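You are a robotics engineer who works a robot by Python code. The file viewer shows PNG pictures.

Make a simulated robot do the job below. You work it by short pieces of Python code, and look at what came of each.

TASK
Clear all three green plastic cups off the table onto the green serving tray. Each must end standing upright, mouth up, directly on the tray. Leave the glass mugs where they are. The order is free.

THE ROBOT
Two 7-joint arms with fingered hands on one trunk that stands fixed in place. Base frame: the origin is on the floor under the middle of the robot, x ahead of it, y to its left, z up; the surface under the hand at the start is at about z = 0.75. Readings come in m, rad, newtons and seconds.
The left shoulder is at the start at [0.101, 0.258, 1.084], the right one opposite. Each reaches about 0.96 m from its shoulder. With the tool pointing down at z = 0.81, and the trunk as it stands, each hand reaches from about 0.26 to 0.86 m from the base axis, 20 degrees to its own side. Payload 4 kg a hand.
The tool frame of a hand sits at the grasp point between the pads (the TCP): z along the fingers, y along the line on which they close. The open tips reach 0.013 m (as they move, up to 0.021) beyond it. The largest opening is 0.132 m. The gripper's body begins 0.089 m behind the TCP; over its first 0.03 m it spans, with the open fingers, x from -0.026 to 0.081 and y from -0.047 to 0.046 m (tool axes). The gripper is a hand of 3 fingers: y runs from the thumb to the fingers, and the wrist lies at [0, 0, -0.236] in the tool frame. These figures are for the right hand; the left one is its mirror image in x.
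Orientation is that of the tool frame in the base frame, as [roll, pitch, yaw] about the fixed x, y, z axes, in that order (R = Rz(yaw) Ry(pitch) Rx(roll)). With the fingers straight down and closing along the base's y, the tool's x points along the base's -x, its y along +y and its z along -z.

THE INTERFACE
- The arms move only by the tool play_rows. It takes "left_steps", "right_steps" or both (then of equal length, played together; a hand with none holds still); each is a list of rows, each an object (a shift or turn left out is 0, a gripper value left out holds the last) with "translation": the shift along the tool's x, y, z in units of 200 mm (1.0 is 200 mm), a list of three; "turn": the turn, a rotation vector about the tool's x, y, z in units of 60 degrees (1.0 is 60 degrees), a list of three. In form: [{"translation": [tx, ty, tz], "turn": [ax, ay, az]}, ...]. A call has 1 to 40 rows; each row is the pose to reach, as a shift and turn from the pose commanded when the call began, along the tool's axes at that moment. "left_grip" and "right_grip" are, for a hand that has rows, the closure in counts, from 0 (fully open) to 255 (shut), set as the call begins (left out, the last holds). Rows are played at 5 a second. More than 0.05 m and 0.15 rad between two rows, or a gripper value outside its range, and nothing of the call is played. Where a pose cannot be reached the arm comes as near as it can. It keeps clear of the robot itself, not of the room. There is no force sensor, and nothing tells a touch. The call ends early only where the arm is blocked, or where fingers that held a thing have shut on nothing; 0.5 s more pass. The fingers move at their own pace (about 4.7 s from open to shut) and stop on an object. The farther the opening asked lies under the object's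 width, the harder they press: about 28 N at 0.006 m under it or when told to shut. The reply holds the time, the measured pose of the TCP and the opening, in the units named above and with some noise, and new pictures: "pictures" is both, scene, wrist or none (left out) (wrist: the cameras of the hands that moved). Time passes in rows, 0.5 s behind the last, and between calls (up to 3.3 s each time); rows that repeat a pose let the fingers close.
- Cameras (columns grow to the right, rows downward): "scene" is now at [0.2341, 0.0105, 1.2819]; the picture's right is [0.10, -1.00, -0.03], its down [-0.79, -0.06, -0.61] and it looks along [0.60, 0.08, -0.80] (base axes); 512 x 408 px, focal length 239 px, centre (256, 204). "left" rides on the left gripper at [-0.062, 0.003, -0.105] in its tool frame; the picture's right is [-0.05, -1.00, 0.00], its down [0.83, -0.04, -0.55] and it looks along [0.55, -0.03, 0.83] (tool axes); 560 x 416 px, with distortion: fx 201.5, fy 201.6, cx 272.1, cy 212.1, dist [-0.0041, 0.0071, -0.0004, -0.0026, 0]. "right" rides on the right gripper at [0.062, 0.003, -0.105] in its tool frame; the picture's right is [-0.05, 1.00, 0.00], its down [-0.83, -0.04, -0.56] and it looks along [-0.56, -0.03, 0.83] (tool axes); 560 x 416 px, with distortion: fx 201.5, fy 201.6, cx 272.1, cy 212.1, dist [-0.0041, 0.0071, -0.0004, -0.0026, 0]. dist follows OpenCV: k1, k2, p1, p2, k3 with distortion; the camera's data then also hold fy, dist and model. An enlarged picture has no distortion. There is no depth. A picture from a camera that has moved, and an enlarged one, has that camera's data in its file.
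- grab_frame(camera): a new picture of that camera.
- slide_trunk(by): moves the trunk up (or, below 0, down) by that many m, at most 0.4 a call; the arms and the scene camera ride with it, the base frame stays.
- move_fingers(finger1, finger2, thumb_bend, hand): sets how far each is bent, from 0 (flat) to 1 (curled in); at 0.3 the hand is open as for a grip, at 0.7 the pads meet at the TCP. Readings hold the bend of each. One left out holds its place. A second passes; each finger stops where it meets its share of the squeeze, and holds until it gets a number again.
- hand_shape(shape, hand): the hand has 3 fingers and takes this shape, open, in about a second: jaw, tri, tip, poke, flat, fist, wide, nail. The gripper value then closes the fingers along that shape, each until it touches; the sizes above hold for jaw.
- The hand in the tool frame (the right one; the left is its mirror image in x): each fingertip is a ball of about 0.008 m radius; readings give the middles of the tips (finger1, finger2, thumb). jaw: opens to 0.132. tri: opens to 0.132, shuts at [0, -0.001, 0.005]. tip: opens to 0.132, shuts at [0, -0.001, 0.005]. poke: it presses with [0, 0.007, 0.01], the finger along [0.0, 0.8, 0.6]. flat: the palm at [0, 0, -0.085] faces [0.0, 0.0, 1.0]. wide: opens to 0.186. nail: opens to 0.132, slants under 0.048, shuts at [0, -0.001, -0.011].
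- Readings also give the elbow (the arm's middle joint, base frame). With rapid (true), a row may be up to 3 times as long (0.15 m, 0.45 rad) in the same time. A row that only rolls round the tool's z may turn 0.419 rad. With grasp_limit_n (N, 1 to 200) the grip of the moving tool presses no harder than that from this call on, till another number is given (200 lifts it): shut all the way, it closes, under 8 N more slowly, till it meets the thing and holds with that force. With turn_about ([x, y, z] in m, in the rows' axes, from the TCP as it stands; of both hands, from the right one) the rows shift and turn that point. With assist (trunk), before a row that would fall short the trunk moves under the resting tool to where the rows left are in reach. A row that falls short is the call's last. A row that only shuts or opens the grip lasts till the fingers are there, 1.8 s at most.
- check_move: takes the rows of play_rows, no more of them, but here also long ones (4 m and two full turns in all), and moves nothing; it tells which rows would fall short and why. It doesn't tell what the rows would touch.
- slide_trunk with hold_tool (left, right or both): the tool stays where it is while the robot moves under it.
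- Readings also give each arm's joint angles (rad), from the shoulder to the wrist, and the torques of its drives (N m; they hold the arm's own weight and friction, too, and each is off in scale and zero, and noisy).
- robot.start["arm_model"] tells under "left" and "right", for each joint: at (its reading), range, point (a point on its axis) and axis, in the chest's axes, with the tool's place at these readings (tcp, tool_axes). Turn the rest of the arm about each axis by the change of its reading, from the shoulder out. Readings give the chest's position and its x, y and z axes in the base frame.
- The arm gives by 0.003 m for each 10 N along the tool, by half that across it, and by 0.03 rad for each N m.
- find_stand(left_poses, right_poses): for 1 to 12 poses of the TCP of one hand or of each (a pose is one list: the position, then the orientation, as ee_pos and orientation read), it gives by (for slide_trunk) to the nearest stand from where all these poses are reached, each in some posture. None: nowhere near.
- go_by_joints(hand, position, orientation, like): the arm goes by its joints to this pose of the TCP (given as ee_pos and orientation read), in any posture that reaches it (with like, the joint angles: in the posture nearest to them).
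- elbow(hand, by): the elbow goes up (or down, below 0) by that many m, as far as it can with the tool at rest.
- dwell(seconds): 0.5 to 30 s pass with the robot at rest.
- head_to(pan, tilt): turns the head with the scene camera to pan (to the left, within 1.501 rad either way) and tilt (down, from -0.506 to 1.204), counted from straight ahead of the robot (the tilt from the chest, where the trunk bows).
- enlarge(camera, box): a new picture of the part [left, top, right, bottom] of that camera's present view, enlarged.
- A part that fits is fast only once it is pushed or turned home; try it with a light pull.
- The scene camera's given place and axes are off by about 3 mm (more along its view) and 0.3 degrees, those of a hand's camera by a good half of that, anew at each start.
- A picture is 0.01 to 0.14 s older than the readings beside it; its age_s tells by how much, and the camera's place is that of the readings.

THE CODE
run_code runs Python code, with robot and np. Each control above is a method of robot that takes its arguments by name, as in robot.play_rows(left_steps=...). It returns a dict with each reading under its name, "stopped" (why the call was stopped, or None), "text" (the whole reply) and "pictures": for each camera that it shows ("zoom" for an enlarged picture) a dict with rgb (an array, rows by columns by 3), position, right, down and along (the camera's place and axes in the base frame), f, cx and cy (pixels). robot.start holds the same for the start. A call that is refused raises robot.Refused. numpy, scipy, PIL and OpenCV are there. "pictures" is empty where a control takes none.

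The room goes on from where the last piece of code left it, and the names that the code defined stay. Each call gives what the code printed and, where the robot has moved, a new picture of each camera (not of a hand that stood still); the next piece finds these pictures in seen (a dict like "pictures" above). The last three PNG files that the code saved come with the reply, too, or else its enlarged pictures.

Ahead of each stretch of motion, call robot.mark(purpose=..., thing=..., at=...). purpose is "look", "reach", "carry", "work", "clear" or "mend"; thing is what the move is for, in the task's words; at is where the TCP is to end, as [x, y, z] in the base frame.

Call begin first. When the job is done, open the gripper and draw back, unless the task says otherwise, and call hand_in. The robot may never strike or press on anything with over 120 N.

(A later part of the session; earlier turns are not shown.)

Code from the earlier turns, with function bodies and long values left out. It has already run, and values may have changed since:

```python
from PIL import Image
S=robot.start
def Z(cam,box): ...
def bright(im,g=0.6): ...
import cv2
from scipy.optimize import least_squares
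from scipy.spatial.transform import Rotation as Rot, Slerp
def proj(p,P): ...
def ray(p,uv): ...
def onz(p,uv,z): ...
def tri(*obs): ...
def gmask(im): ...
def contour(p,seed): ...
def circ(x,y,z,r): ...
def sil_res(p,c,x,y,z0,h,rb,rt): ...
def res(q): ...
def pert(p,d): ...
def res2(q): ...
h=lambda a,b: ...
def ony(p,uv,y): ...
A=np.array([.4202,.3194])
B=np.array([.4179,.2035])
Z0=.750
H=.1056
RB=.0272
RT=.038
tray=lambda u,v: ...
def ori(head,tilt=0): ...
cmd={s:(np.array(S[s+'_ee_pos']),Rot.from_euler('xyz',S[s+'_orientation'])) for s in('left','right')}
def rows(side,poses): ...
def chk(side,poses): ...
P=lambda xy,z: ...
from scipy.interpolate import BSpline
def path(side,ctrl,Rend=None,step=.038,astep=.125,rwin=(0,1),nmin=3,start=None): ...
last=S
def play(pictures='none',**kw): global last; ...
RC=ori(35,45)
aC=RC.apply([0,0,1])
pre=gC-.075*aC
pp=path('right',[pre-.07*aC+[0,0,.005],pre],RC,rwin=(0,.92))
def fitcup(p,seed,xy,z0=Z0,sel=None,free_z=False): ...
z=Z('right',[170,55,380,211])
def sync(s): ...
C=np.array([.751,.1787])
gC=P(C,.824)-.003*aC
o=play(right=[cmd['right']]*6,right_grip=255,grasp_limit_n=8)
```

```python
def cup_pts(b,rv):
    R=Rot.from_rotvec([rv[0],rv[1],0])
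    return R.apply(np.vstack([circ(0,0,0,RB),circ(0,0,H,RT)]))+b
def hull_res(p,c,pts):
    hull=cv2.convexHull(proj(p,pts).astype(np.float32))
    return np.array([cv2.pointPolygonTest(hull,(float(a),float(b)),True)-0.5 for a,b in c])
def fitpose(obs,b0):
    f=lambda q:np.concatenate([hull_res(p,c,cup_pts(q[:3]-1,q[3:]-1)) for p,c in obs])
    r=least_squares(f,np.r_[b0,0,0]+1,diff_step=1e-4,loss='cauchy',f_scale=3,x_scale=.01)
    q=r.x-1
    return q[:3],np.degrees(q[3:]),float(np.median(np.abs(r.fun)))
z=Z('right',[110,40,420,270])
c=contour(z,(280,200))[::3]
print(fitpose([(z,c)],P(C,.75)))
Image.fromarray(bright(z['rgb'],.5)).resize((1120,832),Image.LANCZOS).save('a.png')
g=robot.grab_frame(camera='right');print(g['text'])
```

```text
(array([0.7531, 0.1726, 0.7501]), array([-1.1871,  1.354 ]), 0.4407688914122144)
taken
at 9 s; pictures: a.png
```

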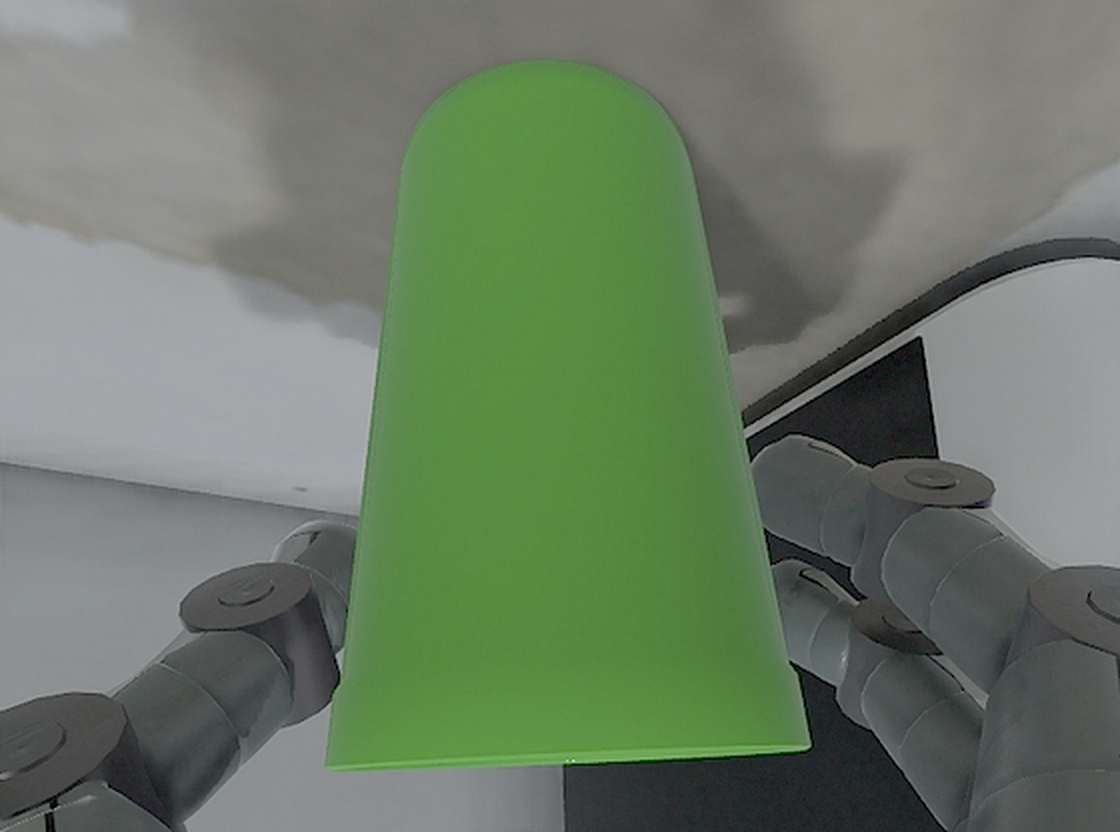

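```python
sync('right')
pC=tray(.092,-.033)
robot.mark(purpose='carry',thing='green plastic cup onto the green serving tray',at=P(pC,.828).tolist())
p0=cmd['right'][0]
pp=path('right',[p0+[0,0,.08],P(pC,.915),P(pC,.848)],ori(15,45),rwin=(.12,.85),step=.034)
print(np.array([p for p,_ in pp]));print(chk('right',pp))
o=play(right=pp)
```

```text
[[ 0.7486  0.1768  0.8318]
 [ 0.7489  0.1737  0.8472]
 [ 0.7503  0.1609  0.8689]
 [ 0.7529  0.1353  0.8877]
 [ 0.756   0.1054  0.899 ]
 [ 0.7592  0.0741  0.9056]
 [ 0.7624  0.0422  0.9091]
 [ 0.7657  0.0102  0.9105]
 [ 0.769  -0.0218  0.9104]
 [ 0.7723 -0.0537  0.9081]
 [ 0.7755 -0.0853  0.9026]
 [ 0.7784 -0.1134  0.8924]
 [ 0.7804 -0.1322  0.8781]
 [ 0.7812 -0.1407  0.8631]
 [ 0.7815 -0.1429  0.8525]
 [ 0.7815 -0.143   0.848 ]]
every row is in reach
right fingertips at the last pose, as now bent (base frame): [[0.768, -0.11, 0.835], [0.784, -0.104, 0.852], [0.796, -0.183, 0.844]]
t 12.3 stopped None
right 16 rows; pos [0.7822, -0.142, 0.8474] err [ 0.0007  0.001  -0.0006] aerr [ 0.0038 -0.0017  0.001 ] w 0.0616
  tips [[0.0122, 0.0351, 0.0053], [-0.012, 0.0358, 0.0051], [-0.0003, -0.0433, 0.0038]] elbow [0.3575, -0.4715, 1.014] q [1.588, 0.766, -1.52, 1.813, 0.703, -0.979, -0.55] tau [21.66, 1.17, 10.17, 1.58, -1.08, 0.48, 0.01]
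at 12 s; pictures: scene, right
```

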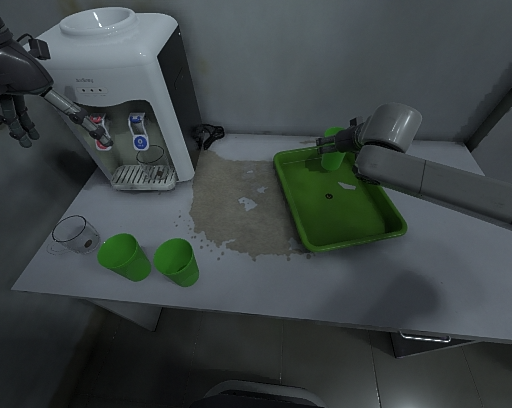

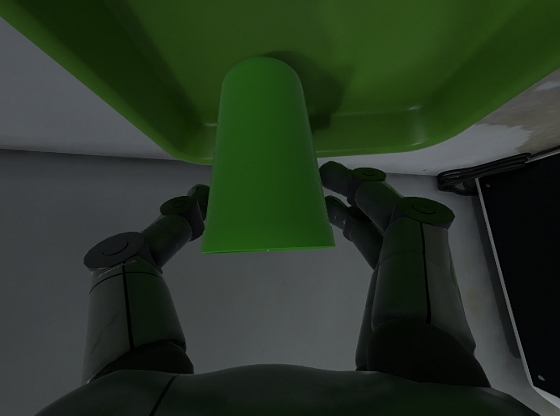

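```python
sync('right')
zprev=Z('right',[110,40,420,270])
o=play(right=path('right',[P(pC,.8272)],ori(15,46.2),step=.009))
z=Z('right',[110,40,420,270]);zz=Z('scene',[290,105,400,200])
Image.fromarray(np.hstack([bright(zprev['rgb']),bright(z['rgb'])])).save('a.png')
Image.fromarray(bright(zz['rgb'])).save('b.png')
```

```text
t 13.4 stopped None
right 3 rows; pos [0.7808, -0.1454, 0.8297] err [-0.0007 -0.0024  0.0025] aerr [-0.0009 -0.0009 -0.0004] w 0.0616
  tips [[0.0122, 0.0351, 0.0053], [-0.012, 0.0358, 0.0051], [-0.0003, -0.0433, 0.0038]] elbow [0.3518, -0.4714, 1.0082] q [1.545, 0.77, -1.529, 1.806, 0.632, -0.942, -0.52] tau [19.27, 1.23, 9.08, 1.46, -0.62, 0.16, -0.03]
at 13 s; pictures: scene, right, a.png, b.png
```

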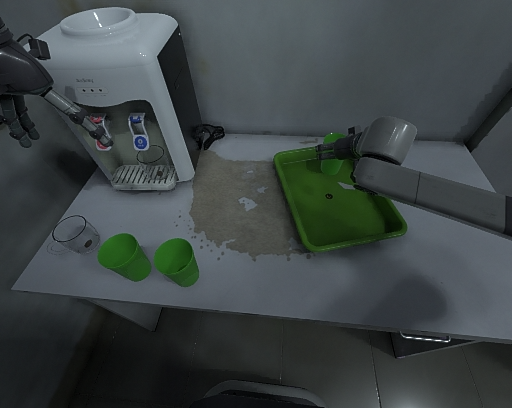

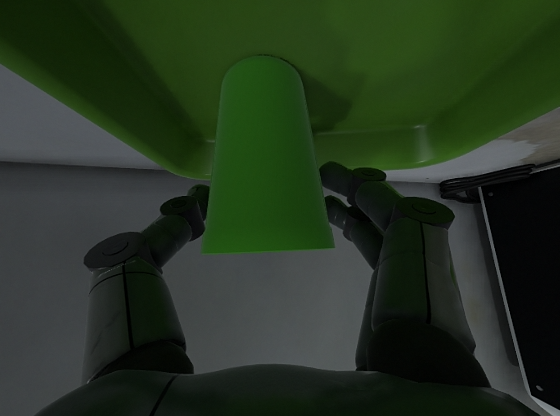

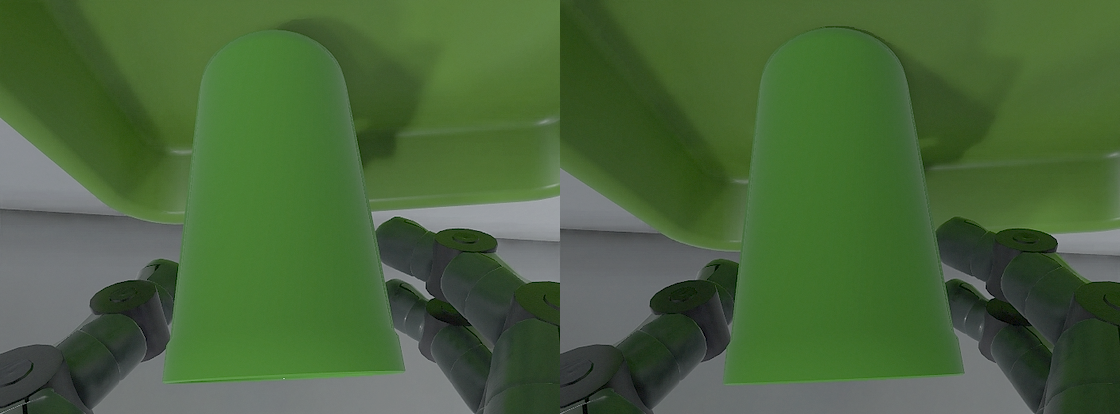

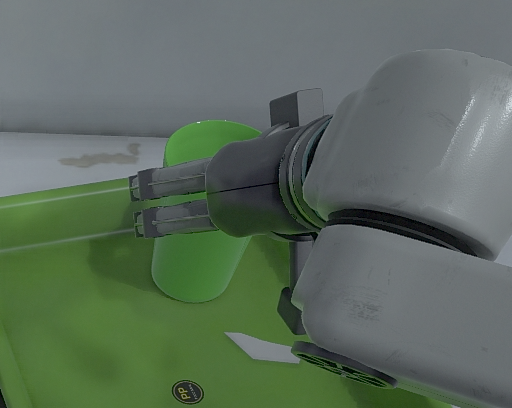

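```python
a0=cmd['right'][1].apply([0,0,1]);p0=cmd['right'][0]
robot.mark(purpose='clear',thing='green plastic cup on the tray',at=(p0-.08*a0).tolist())
o=play(right=[cmd['right']],right_grip=42)
RBo=ori(62,45);aB=RBo.apply([0,0,1])
gB=P(B,.824)-.002*aB;preB=gB-.075*aB
pp=path('right',[p0-.15*a0,preB-.09*aB,preB],RBo,rwin=(.14,.9),step=.042)
print(np.array([p for p,_ in pp]));print(chk('right',pp))
```

```text
t 15.1 stopped None
right 1 rows; pos [0.7815, -0.1427, 0.828] err [0.     0.0003 0.0008] aerr [-0.0014  0.001  -0.0004] w 0.1112
  tips [[0.0116, 0.063, 0.0068], [-0.012, 0.0631, 0.0063], [-0.0004, -0.0639, 0.0042]] elbow [0.3518, -0.4714, 1.0082] q [1.545, 0.77, -1.529, 1.806, 0.632, -0.942, -0.52] tau [21.52, 1.23, 9.88, 1.8, -1.05, 0.4, -0.04]
[[ 0.7768 -0.1442  0.8317]
 [ 0.7646 -0.1465  0.843 ]
 [ 0.7439 -0.1479  0.86  ]
 [ 0.7137 -0.1451  0.8808]
 [ 0.6795 -0.1362  0.8994]
 [ 0.645  -0.1219  0.9137]
 [ 0.611  -0.1034  0.924 ]
 [ 0.578  -0.0817  0.9308]
 [ 0.5462 -0.0578  0.9349]
 [ 0.5154 -0.0322  0.9367]
 [ 0.4856 -0.0055  0.9369]
 [ 0.457   0.0224  0.9354]
 [ 0.4301  0.0519  0.9314]
 [ 0.4076  0.082   0.924 ]
 [ 0.3935  0.1085  0.9135]
 [ 0.3879  0.1297  0.9012]
 [ 0.3884  0.1441  0.8899]
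 [ 0.3908  0.1523  0.8819]
 [ 0.3923  0.1554  0.8784]]
right hand would fall short: row 12, 13, 14, 15, 16 (row 12: the arm would meet the robot's body; short by 0.032 m and 0.052 rad; another posture of the arm reaches the last pose; with assist the robot looks for a place from which the rows are in reach)
right fingertips at the last pose, as now bent (base frame): [[0.334, 0.181, 0.866], [0.342, 0.196, 0.883], [0.45, 0.127, 0.876]]
at 15 s; pictures: scene, right
```

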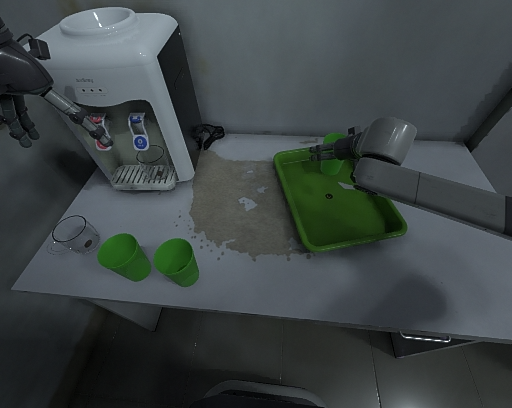

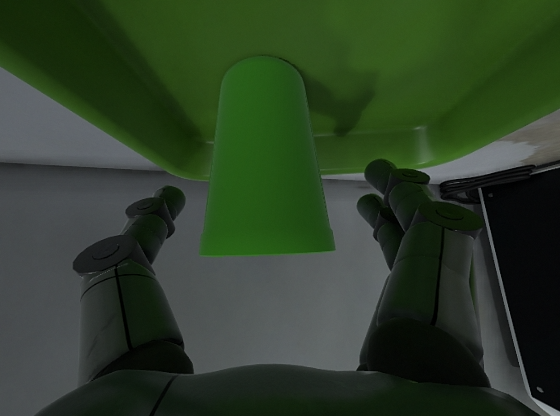

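```python
pB=tray(.005,.05);print(pB)
for hd,tl in[(60,0),(75,0),(80,20),(90,30),(90,45),(80,45),(100,45)]:
    Ro=ori(hd,tl);a=Ro.apply([0,0,1]);g=P(B,.826);pr=g-.075*a
    pp=path('right',[p0-.15*a0,pr-.07*a,pr],Ro,rwin=(.12,.85),step=.042)
    print(hd,tl,len(pp),chk('right',pp+[(g,Ro),(g+[0,0,.07],Ro),(P(pB,.9),ori(20,tl)),(P(pB,.828),ori(20,tl))]).split('\n')[0])
```

```text
[ 0.6754 -0.0865]
60 0 19 every row is in reach
75 0 19 every row is in reach
80 20 18 every row is in reach
90 30 20 every row is in reach
90 45 19 every row is in reach
80 45 18 every row is in reach
100 45 22 every row is in reach
at 15 s; pictures: scene
```

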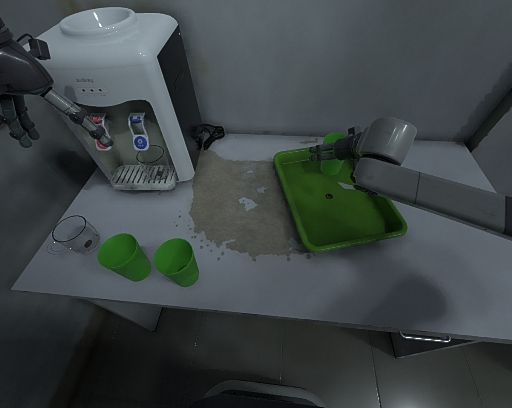

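```python
RBo=ori(85,45);aB=RBo.apply([0,0,1])
gB=P(B,.824)-.002*aB;preB=gB-.075*aB
pp=path('right',[p0-.15*a0,preB-.07*aB,preB],RBo,rwin=(.13,.85),step=.042)
t=chk('right',pp+[(gB,RBo)]);print(t)
assert t.startswith('every')
robot.mark(purpose='reach',thing='second green plastic cup, near the table edge',at=gB.tolist())
o=play(right=pp)
z=Z('right',[150,40,400,226])
```

```text
every row is in reach
right fingertips at the last pose, as now bent (base frame): [[0.354, 0.203, 0.813], [0.356, 0.22, 0.83], [0.482, 0.199, 0.823]]
t 19.0 stopped None
right 18 rows; pos [0.4132, 0.1484, 0.8799] err [ 0.     -0.0009  0.0015] aerr [-0.0002  0.0019 -0.0011] w 0.1112
  tips [[0.0116, 0.063, 0.0068], [-0.012, 0.0631, 0.0063], [-0.0004, -0.0639, 0.0042]] elbow [0.4023, -0.4, 1.0246] q [1.649, 0.531, -1.6, 2.37, 1.028, -0.876, -1.098] tau [16.41, 0.09, 8.89, 2.17, -1.06, 0.71, 0.09]
at 19 s; pictures: scene, right, 051_zoom.png
```

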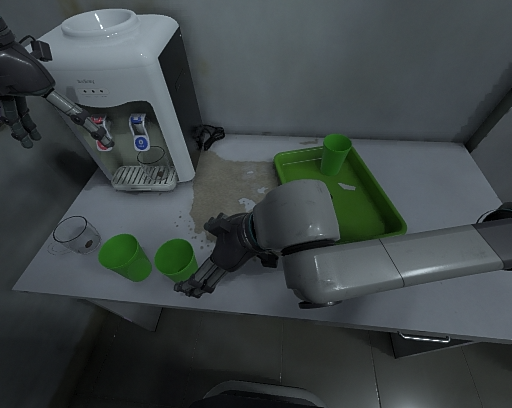

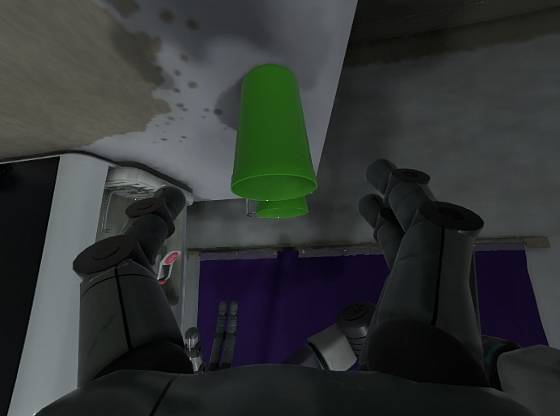

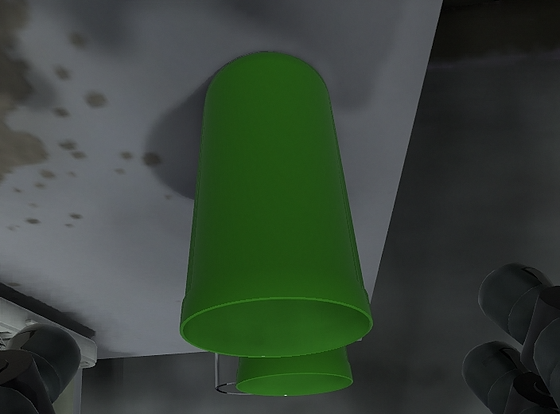

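```python
f,e=fitcup(z,(280,200),B,sel=lambda c:c[:,1]<335,free_z=True);print(f,e)
assert np.linalg.norm(f[:2]-B)<.006
B=f[:2];sync('right')
gB=P(B,.823)-.003*aB
o=play(right=path('right',[gB],step=.025))
o=play(right=[cmd['right']]*4,right_grip=255,grasp_limit_n=8)
z=Z('right',[110,40,420,270])
c=contour(z,(280,200))[::3]
print(fitpose([(z,c)],P(B,.75)))
```

```text
[0.4179 0.2021 0.75  ] 0.4837205659838733
t 20.2 stopped None
right 4 rows; pos [0.4176, 0.2005, 0.8243] err [-0.0001  0.0005 -0.0008] aerr [-0.0002  0.0019 -0.0011] w 0.1112
  tips [[0.0116, 0.063, 0.0068], [-0.012, 0.0631, 0.0063], [-0.0004, -0.0639, 0.0042]] elbow [0.4127, -0.3526, 0.9857] q [1.55, 0.367, -1.677, 2.201, 0.869, -0.845, -1.068] tau [17.07, -1.2, 9.08, 3.37, -1.04, 0.66, 0.06]
t 23.5 stopped None
right 4 rows; pos [0.4175, 0.2002, 0.8245] err [-0.0002  0.0002 -0.0006] aerr [-0.0002  0.0019 -0.0011] w 0.0612
  tips [[0.0121, 0.0351, 0.004], [-0.0122, 0.0366, 0.0048], [0.0, -0.043, 0.0042]] elbow [0.4127, -0.3526, 0.9857] q [1.55, 0.368, -1.677, 2.203, 0.867, -0.845, -1.068] tau [17.12, -1.4, 9.3, 3.19, -1.02, 0.62, 0.0]
(array([0.4198, 0.1999, 0.7504]), array([-2.3146,  0.2053]), 0.4807107025559065)
at 24 s; pictures: scene, right, 055_zoom.png
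```

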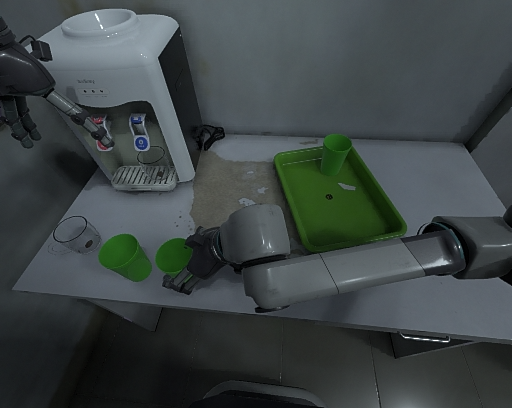

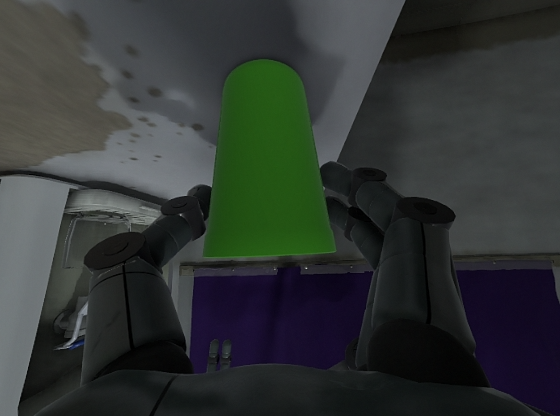

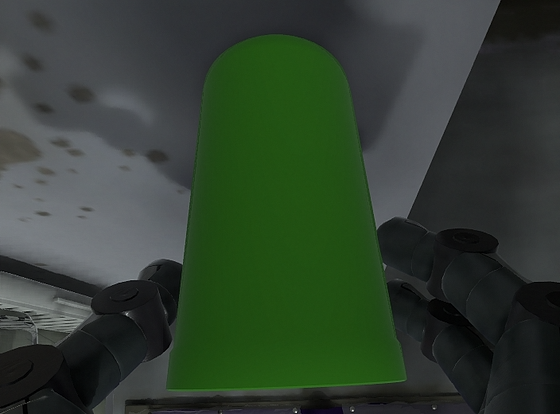

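```python
sync('right');p0=cmd['right'][0]
end=P(pB,.8268)
robot.mark(purpose='carry',thing='second green plastic cup onto the green serving tray',at=end.tolist())
Re=ori(30,47)
pp=path('right',[p0+[0,-.005,.08],P(pB,.92),end+[0,0,.004]],Re,rwin=(.12,.85),step=.035)
pp+=[(end+[0,0,.0015],Re),(end,Re)]
print(np.array([p for p,_ in pp]));t=chk('right',pp);print(t)
assert t.startswith('every')
o=play(right=pp)
z=Z('right',[110,30,420,260]);zz=Z('scene',[260,120,400,240])
Image.fromarray(bright(z['rgb'])).save('a.png')
Image.fromarray(bright(zz['rgb'])).save('b.png')
```

```text
[[ 0.4177  0.1996  0.8303]
 [ 0.4198  0.1964  0.8446]
 [ 0.4281  0.1862  0.8644]
 [ 0.4451  0.1664  0.8831]
 [ 0.4661  0.1429  0.8955]
 [ 0.4881  0.1184  0.9033]
 [ 0.5106  0.0936  0.9083]
 [ 0.5333  0.0687  0.9112]
 [ 0.5562  0.0437  0.9127]
 [ 0.579   0.0187  0.9126]
 [ 0.6018 -0.0062  0.9102]
 [ 0.6244 -0.0308  0.9046]
 [ 0.6457 -0.0541  0.8941]
 [ 0.6617 -0.0716  0.8786]
 [ 0.6708 -0.0816  0.8608]
 [ 0.6744 -0.0855  0.8454]
 [ 0.6753 -0.0864  0.8351]
 [ 0.6754 -0.0865  0.8308]
 [ 0.6754 -0.0865  0.8283]
 [ 0.6754 -0.0865  0.8268]]
every row is in reach
right fingertips at the last pose, as now bent (base frame): [[0.654, -0.058, 0.814], [0.667, -0.048, 0.832], [0.699, -0.122, 0.823]]
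t 28.5 stopped None
right 20 rows; pos [0.6745, -0.0861, 0.8261] err [-0.0009  0.0004 -0.0007] aerr [-0.0014 -0.0039 -0.0014] w 0.0613
  tips [[0.0121, 0.0351, 0.004], [-0.0122, 0.0366, 0.0048], [0.0, -0.043, 0.0042]] elbow [0.3239, -0.5013, 0.9946] q [1.466, 0.883, -1.532, 2.115, 0.567, -0.913, -0.592] tau [15.92, 1.71, 7.95, 2.43, -0.59, 0.24, 0.04]
at 28 s; pictures: scene, right, a.png, b.png
```

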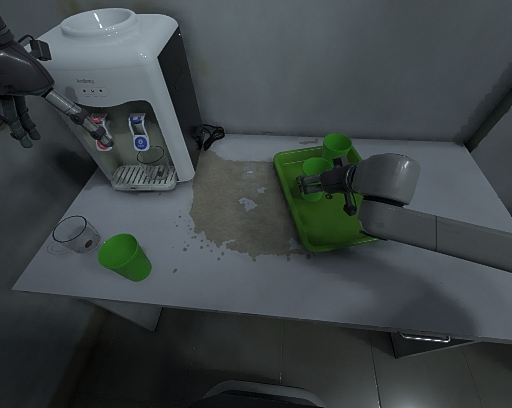

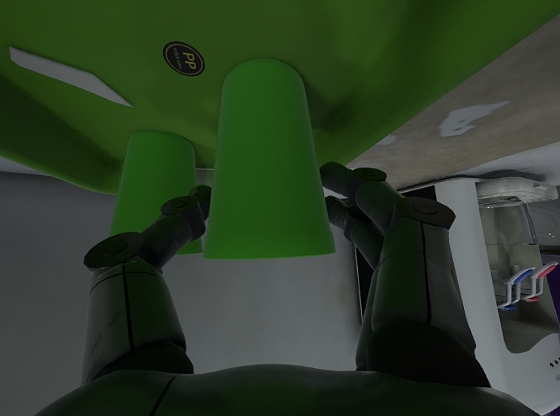

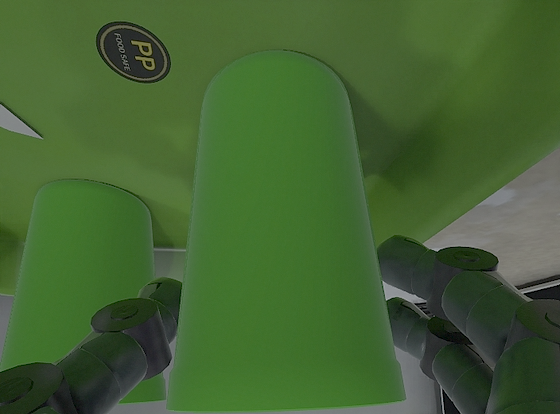

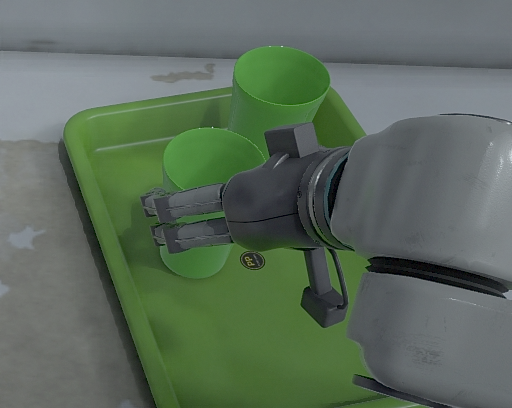

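```python
a0=cmd['right'][1].apply([0,0,1]);p0=cmd['right'][0]
robot.mark(purpose='clear',thing='second green plastic cup on the tray',at=(p0-.08*a0).tolist())
o=play(right=[cmd['right']],right_grip=42)
pA=tray(-.085,-.025);print(pA)
for hd,tl in[(85,45),(92,45),(100,45)]:
    Ro=ori(hd,tl);a=Ro.apply([0,0,1]);g=P(A,.823)-.003*a;pr=g-.075*a
    pp=path('right',[p0-.14*a0,pr-.07*a,pr],Ro,rwin=(.13,.7),step=.042)
    print(hd,tl,len(pp),chk('right',pp+[(g,Ro),(g+[0,0,.07],Ro),(P(pA,.9),ori(35,tl)),(P(pA,.828),ori(35,tl)),(P(pA,.828)-.12*ori(35,tl).apply([0,0,1]),ori(35,tl))]).split('\n')[0])
print(np.array([p for p,_ in pp]))
```

```text
t 30.2 stopped None
right 1 rows; pos [0.6748, -0.0857, 0.825] err [-0.0006  0.0008 -0.0018] aerr [-0.0015  0.0018  0.0016] w 0.1103
  tips [[0.0112, 0.0622, 0.0062], [-0.0126, 0.0636, 0.0045], [-0.0003, -0.0638, 0.0037]] elbow [0.3242, -0.5005, 0.9972] q [1.466, 0.883, -1.532, 2.115, 0.567, -0.913, -0.59] tau [17.83, 2.08, 9.5, 2.63, -1.06, 0.45, -0.04]
[ 0.6089 -0.1829]
85 45 18 right hand would fall short: row 23 (row 23: joint 4, 6 at its end (1 is at the shoulder); short by 0.011 m and 0.0 rad; another posture of the arm reaches the last pose; with assist the robot looks for a place from which the rows are in reach)
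92 45 21 right hand would fall short: row 26 (row 26: joint 4, 6 at its end (1 is at the shoulder); short by 0.01 m and 0.0 rad; another posture of the arm reaches the last pose; with assist the robot looks for a place from which the rows are in reach)
100 45 23 right hand would fall short: row 28 (row 28: joint 4, 6 at its end (1 is at the shoulder); short by 0.01 m and 0.0 rad; another posture of the arm reaches the last pose; with assist the robot looks for a place from which the rows are in reach)
[[ 0.6727 -0.088   0.8297]
 [ 0.6659 -0.0913  0.8368]
 [ 0.6546 -0.0954  0.8481]
 [ 0.6381 -0.098   0.8634]
 [ 0.6164 -0.0948  0.8813]
 [ 0.5942 -0.0835  0.8967]
 [ 0.5739 -0.0655  0.9081]
 [ 0.5562 -0.0433  0.9158]
 [ 0.5407 -0.0187  0.9207]
 [ 0.527   0.0072  0.9236]
 [ 0.5148  0.034   0.9249]
 [ 0.5034  0.0612  0.9251]
 [ 0.4922  0.0884  0.9246]
 [ 0.4812  0.1157  0.9233]
 [ 0.4704  0.1431  0.921 ]
 [ 0.4599  0.1704  0.9172]
 [ 0.4505  0.196   0.912 ]
 [ 0.443   0.2176  0.9056]
 [ 0.4375  0.235   0.8986]
 [ 0.4337  0.2482  0.8914]
 [ 0.4314  0.2574  0.885 ]
 [ 0.4302  0.2628  0.8804]
 [ 0.4298  0.2651  0.8782]]
at 30 s; pictures: scene, right
```

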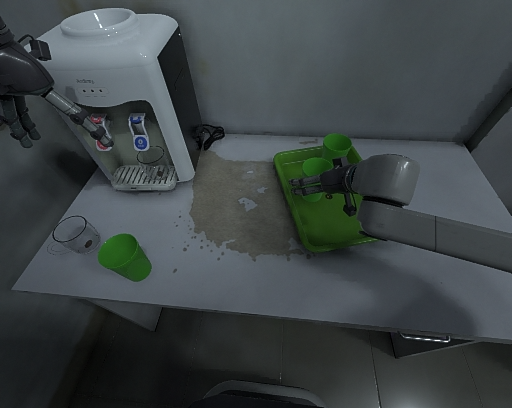

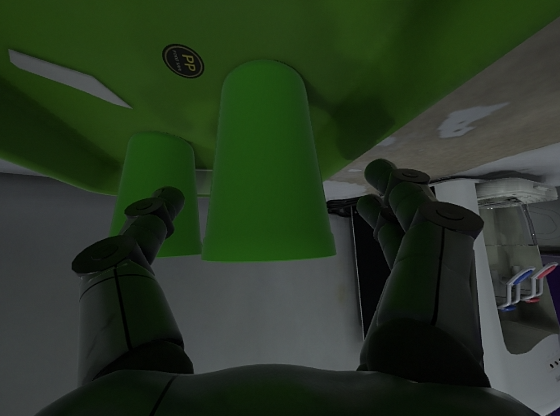

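```python
def handpts(w=.063):
    out=[]
    for x,sg in((.012,1),(-.012,1),(0,-1)):
        k=np.array([[x,sg*.034,-.087],[x,sg*(w+.002),-.045],[x,sg*(w+.003),-.015],[x,sg*w,.005]])
        for i in range(3): out+=list(np.linspace(k[i],k[i+1],6))
    out+=[[.075,0,-.095],[0,0,-.09],[.02,0,-.09],[-.02,0,-.09]]
    return np.array(out)
def clear(pp,xy,z0=.753):
    cp=np.vstack([circ(xy[0],xy[1],z0+H*f,RB+(RT-RB)*f) for f in np.linspace(0,1,15)])
    hp=handpts()
    return np.array([np.linalg.norm((R.apply(hp)+p)[:,None]-cp[None],axis=2).min()-.009 for p,R in pp])
RA=ori(90,45);aA=RA.apply([0,0,1]);gA=P(A,.823)-.003*aA;preA=gA-.075*aA
pp=path('right',[p0-.065*a0,p0-.135*a0+[0,.02,0],preA-.07*aA,preA],RA,rwin=(.14,.8),step=.042)
cl=clear(pp,pB+[.004,-.002]);print(cl);t=chk('right',pp+[(gA,RA)]);print(t)
assert t.startswith('every') and cl.min()>.01
robot.mark(purpose='reach',thing='third green plastic cup, next to the glass mug',at=gA.tolist())
o=play(right=pp)
z=Z('right',[150,40,400,226])
f,e=fitcup(z,(280,200),A,free_z=True);print(f,e)
```

```text
[0.0155 0.0163 0.0234 0.0459 0.0488 0.0546 0.0722 0.1023 0.139  0.1766 0.213  0.2346 0.2611 0.281  0.2939 0.3007 0.303 ]
every row is in reach
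right fingertips at the last pose, as now bent (base frame): [[0.357, 0.313, 0.812], [0.357, 0.33, 0.83], [0.484, 0.32, 0.822]]
t 34.1 stopped None
right 17 rows; pos [0.4208, 0.2642, 0.8773] err [ 0.0006 -0.     -0.0009] aerr [-0.0004 -0.0032 -0.0025] w 0.1104
  tips [[0.0112, 0.0622, 0.0062], [-0.0126, 0.0636, 0.0045], [-0.0003, -0.0638, 0.0037]] elbow [0.4361, -0.2903, 1.0243] q [1.67, 0.178, -1.595, 2.049, 1.101, -0.859, -1.169] tau [17.73, -1.39, 9.6, 1.38, -0.96, 0.73, -0.05]
[0.4208 0.3181 0.751 ] 0.4211742305247501
at 34 s; pictures: scene, right, 069_zoom.png
```

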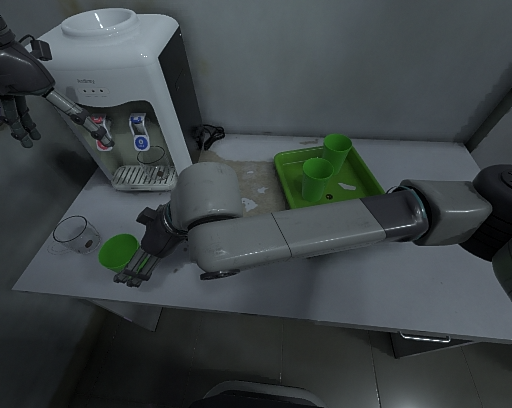

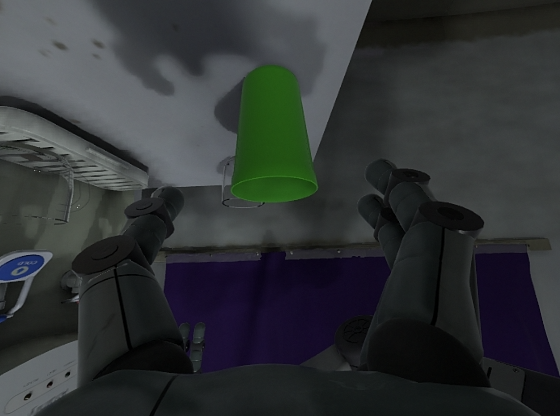

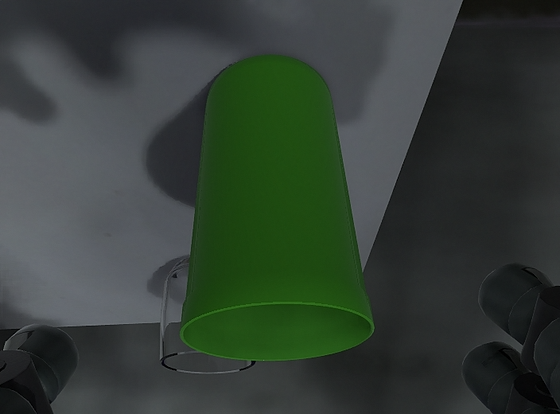

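```python
A=f[:2];sync('right')
gA=P(A,.8235)-.002*aA
o=play(right=path('right',[gA],step=.025))
o=play(right=[cmd['right']]*4,right_grip=255,grasp_limit_n=8)
z=Z('right',[110,40,420,270])
c=contour(z,(280,200))[::3]
print(fitpose([(z,c)],P(A,.75)))
sync('right');p0=cmd['right'][0]
pA=tray(-.085,-.03);end=P(pA,p0[2]+.0025);Re=ori(60,46.8)
pp=path('right',[p0+[0,-.005,.08],P([.50,-.03],.915),P(pA,.915),end+[0,0,.004]],Re,rwin=(.3,.88),step=.038)
pp+=[(end+[0,0,.0015],Re),(end,Re)]
print(np.c_[[p for p,_ in pp],clear(pp,pB+[.004,-.002]),[np.linalg.norm(p[:2]-pB)-2*RT for p,_ in pp]])
print(chk('right',pp+[(end-.13*Re.apply([0,0,1]),Re)]))
```

```text
t 35.3 stopped None
right 4 rows; pos [0.4197, 0.3163, 0.8271] err [-0.0011 -0.0004  0.0022] aerr [-0.0004 -0.0032 -0.0025] w 0.1104
  tips [[0.0112, 0.0622, 0.0062], [-0.0126, 0.0636, 0.0045], [-0.0003, -0.0638, 0.0037]] elbow [0.4301, -0.239, 0.9972] q [1.606, 0.026, -1.677, 1.868, 1.011, -0.794, -1.161] tau [17.59, -2.22, 10.01, 2.64, -1.01, 0.64, 0.05]
t 38.6 stopped None
right 4 rows; pos [0.4195, 0.3165, 0.8261] err [-0.0013 -0.0002  0.0012] aerr [-0.0004 -0.0032 -0.0025] w 0.0622
  tips [[0.0117, 0.0348, 0.0056], [-0.0105, 0.0363, 0.005], [0.0001, -0.0435, 0.0038]] elbow [0.4301, -0.239, 0.9972] q [1.604, 0.026, -1.677, 1.866, 1.009, -0.792, -1.161] tau [18.21, -2.99, 10.1, 2.37, -0.98, 0.68, 0.03]
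(array([0.4242, 0.3178, 0.7504]), array([-1.3713, -0.0371]), 0.47028414798356755)
[[ 0.4196  0.3159  0.8317  0.3383  0.4009]
 [ 0.4201  0.3126  0.845   0.3352  0.3977]
 [ 0.4225  0.3016  0.8639  0.3262  0.3872]
 [ 0.4276  0.2786  0.8827  0.3079  0.3652]
 [ 0.4353  0.2452  0.8967  0.282   0.3334]
 [ 0.4437  0.2092  0.9047  0.2551  0.2997]
 [ 0.4522  0.1727  0.9089  0.2292  0.266 ]
 [ 0.4609  0.136   0.9107  0.2104  0.233 ]
 [ 0.4701  0.0994  0.9116  0.183   0.2009]
 [ 0.4802  0.063   0.9125  0.1541  0.1698]
 [ 0.4916  0.027   0.9132  0.1251  0.14  ]
 [ 0.5043 -0.0086  0.9139  0.0981  0.112 ]
 [ 0.5188 -0.0434  0.9145  0.0751  0.0864]
 [ 0.5356 -0.0772  0.9149  0.0612  0.0641]
 [ 0.5554 -0.1094  0.915   0.0576  0.0461]
 [ 0.5763 -0.1393  0.9112  0.0618  0.0362]
 [ 0.593  -0.1631  0.899   0.0695  0.0365]
 [ 0.6034 -0.178   0.8803  0.0745  0.0404]
 [ 0.6081 -0.1848  0.8614  0.0785  0.0431]
 [ 0.6098 -0.1871  0.8465  0.0818  0.0441]
 [ 0.6102 -0.1877  0.8368  0.0833  0.0444]
 [ 0.6102 -0.1878  0.8326  0.0838  0.0444]
 [ 0.6102 -0.1878  0.8301  0.084   0.0444]
 [ 0.6102 -0.1878  0.8286  0.0842  0.0444]]
every row is in reach
right fingertips at the last pose, as now bent (base frame): [[0.531, -0.256, 0.904], [0.538, -0.241, 0.921], [0.603, -0.289, 0.913]]
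at 39 s; pictures: scene, right, 073_zoom.png
```

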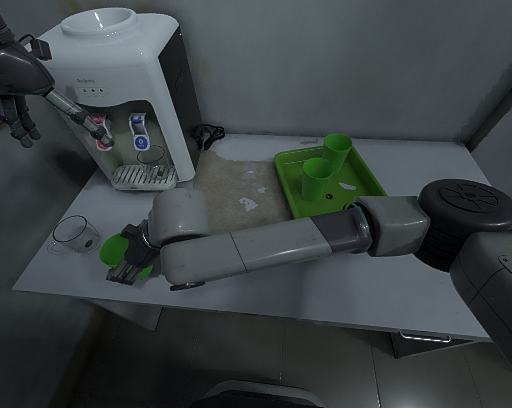

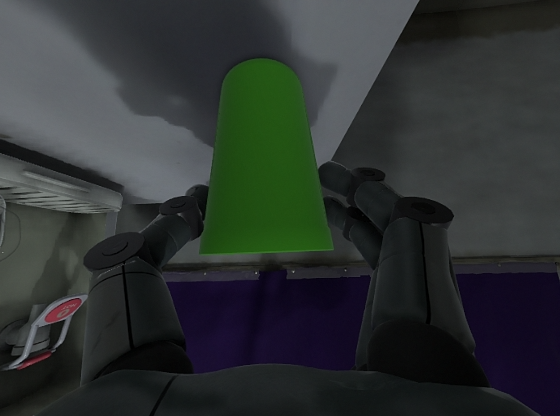

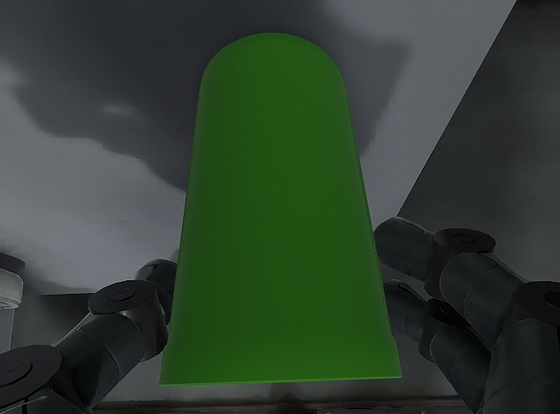

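```python
robot.mark(purpose='carry',thing='third green plastic cup onto the green serving tray',at=end.tolist())
o=play(right=pp)
z=Z('right',[110,30,420,260]);zz=Z('scene',[265,120,435,260])
Image.fromarray(bright(z['rgb'])).save('a.png')
Image.fromarray(bright(zz['rgb'])).save('b.png')
```

```text
t 43.7 stopped None
right 24 rows; pos [0.6109, -0.1865, 0.8276] err [ 0.0007  0.0013 -0.001 ] aerr [-0.0016 -0.0011  0.0015] w 0.0616
  tips [[0.0116, 0.0341, 0.0043], [-0.0105, 0.0363, 0.005], [0.0001, -0.0435, 0.0038]] elbow [0.2241, -0.573, 1.048] q [1.529, 1.281, -1.466, 2.203, 1.513, -0.653, -1.765] tau [12.84, 3.57, 8.31, 0.77, -0.75, 0.16, 0.08]
at 44 s; pictures: scene, right, a.png, b.png
```

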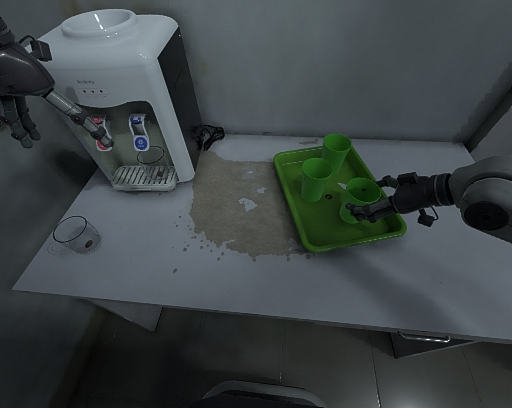

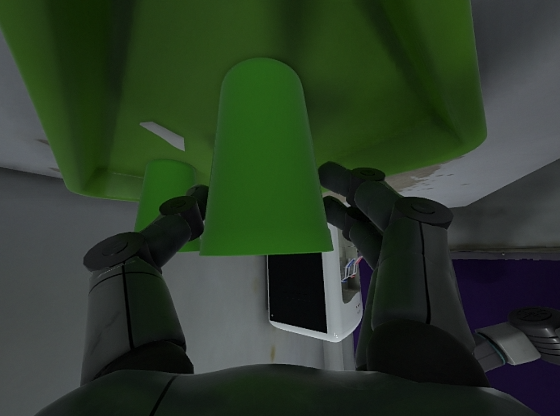

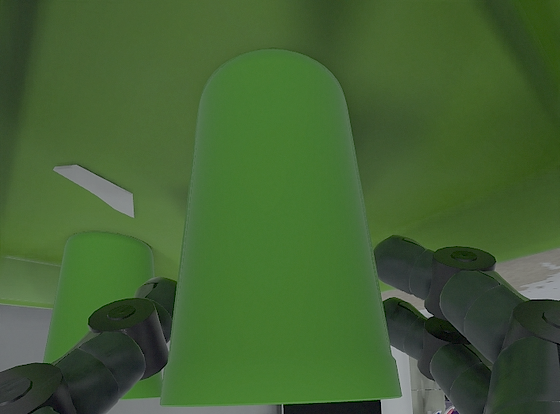

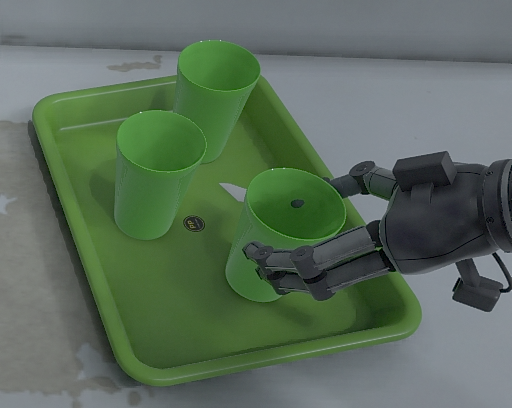

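```python
a0=cmd['right'][1].apply([0,0,1]);p0=cmd['right'][0]
fin=p0-.07*a0+[0,0,.085]
robot.mark(purpose='clear',thing='third green plastic cup on the tray',at=fin.tolist())
o=play(right=[cmd['right']],right_grip=0)
ss=S['pictures']['scene'];sr=S['pictures']['right'];sl0=S['pictures']['left']
print(onz(ss,(465,145),.75),onz(ss,(511,213),.75),onz(sr,(80,243),.75),onz(sr,(0,147),.75))
print(onz(sl0,(482,325),0),onz(sl0,(559,272),0))
Image.fromarray(bright(sr['rgb'],.5)).resize((1120,832)).save('a.png')
Image.fromarray(bright(ss['rgb'],.5)).resize((1024,816)).save('b.png')
pp=path('right',[p0-.07*a0,fin],step=.03);print(clear(pp,pA+[.003,-.002]),chk('right',pp))
```

```text
t 45.4 stopped None
right 1 rows; pos [0.6116, -0.1881, 0.827] err [ 0.0014 -0.0003 -0.0016] aerr [ 0.0061  0.0001 -0.0012] w 0.1307
  tips [[0.0124, 0.0736, 0.0049], [-0.0117, 0.0738, 0.0052], [-0.0004, -0.0757, 0.0037]] elbow [0.2224, -0.5748, 1.0478] q [1.525, 1.281, -1.464, 2.201, 1.524, -0.646, -1.772] tau [14.88, 3.19, 9.31, 1.63, -0.76, 0.7, 0.04]
[ 0.9336 -0.6075  0.75  ] [ 0.6565 -0.6092  0.75  ] [ 0.942  -0.5965  0.75  ] [ 0.6928 -0.6014  0.75  ]
[-1.4808 -1.9804  0.    ] [-0.6134 -2.0545  0.    ]
[0.0151 0.0161 0.0262 0.0476 0.0704 0.0875 0.0939] every row is in reach
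right fingertips at the last pose, as now bent (base frame): [[0.519, -0.199, 0.948], [0.527, -0.184, 0.965], [0.652, -0.267, 0.957]]
at 45 s; pictures: scene, right, a.png, b.png
```

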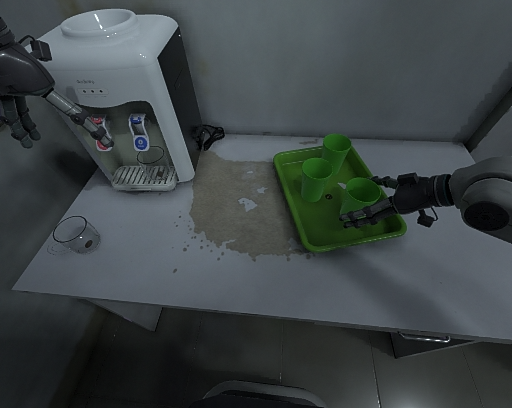

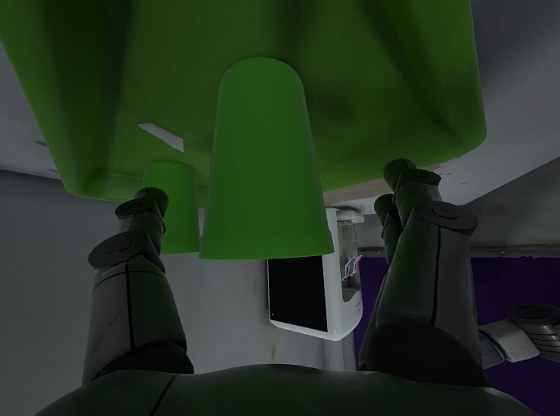

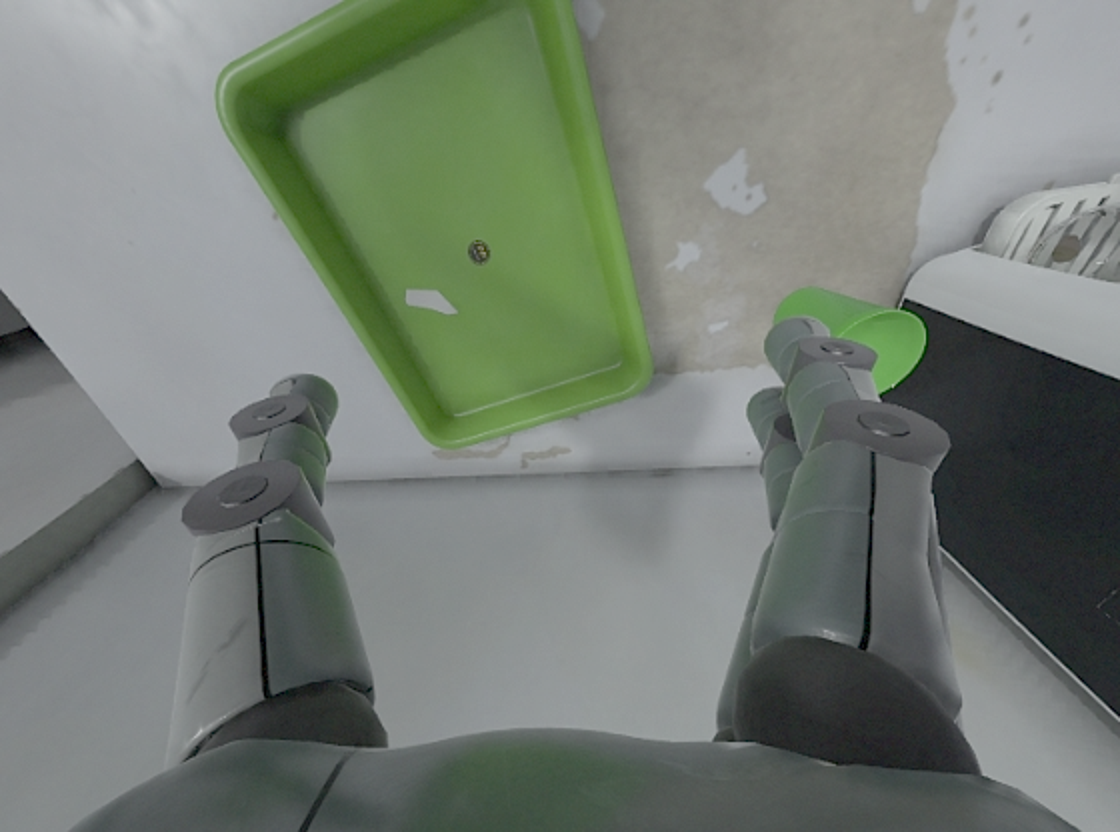

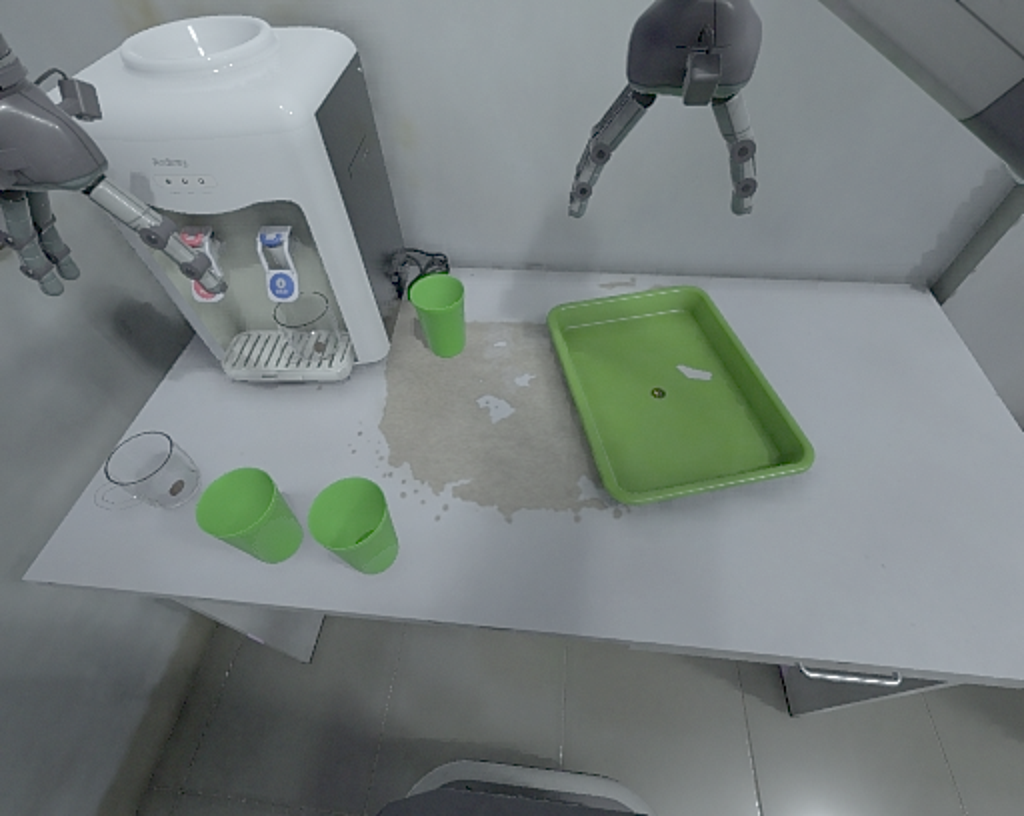

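```python
o=play(right=pp)
zz=Z('scene',[265,120,435,260]);zm=Z('scene',[40,120,220,270])
Image.fromarray(bright(zz['rgb'])).resize((1024,816),Image.LANCZOS).save('a.png')
now=robot.grab_frame(camera='scene')['pictures']['scene']
cr=lambda im:cv2.resize(bright(im[110:280,30:210]),None,fx=3,fy=3,interpolation=cv2.INTER_CUBIC)
Image.fromarray(np.hstack([cr(ss['rgb']),cr(now['rgb'])])).save('b.png')
```

```text
t 47.9 stopped None
right 7 rows; pos [0.585, -0.2307, 0.9605] err [ 0.0003  0.0012 -0.001 ] aerr [0.0061 0.0001 0.0008] w 0.1311
  tips [[0.0124, 0.0736, 0.0049], [-0.0117, 0.0738, 0.0052], [-0.0004, -0.0757, 0.0037]] elbow [0.1746, -0.5914, 1.0834] q [1.672, 1.442, -1.23, 2.272, 1.859, -0.909, -1.84] tau [12.08, 2.01, 8.76, -0.48, -0.75, 0.78, 0.0]
at 48 s; pictures: scene, right, a.png, b.png
```

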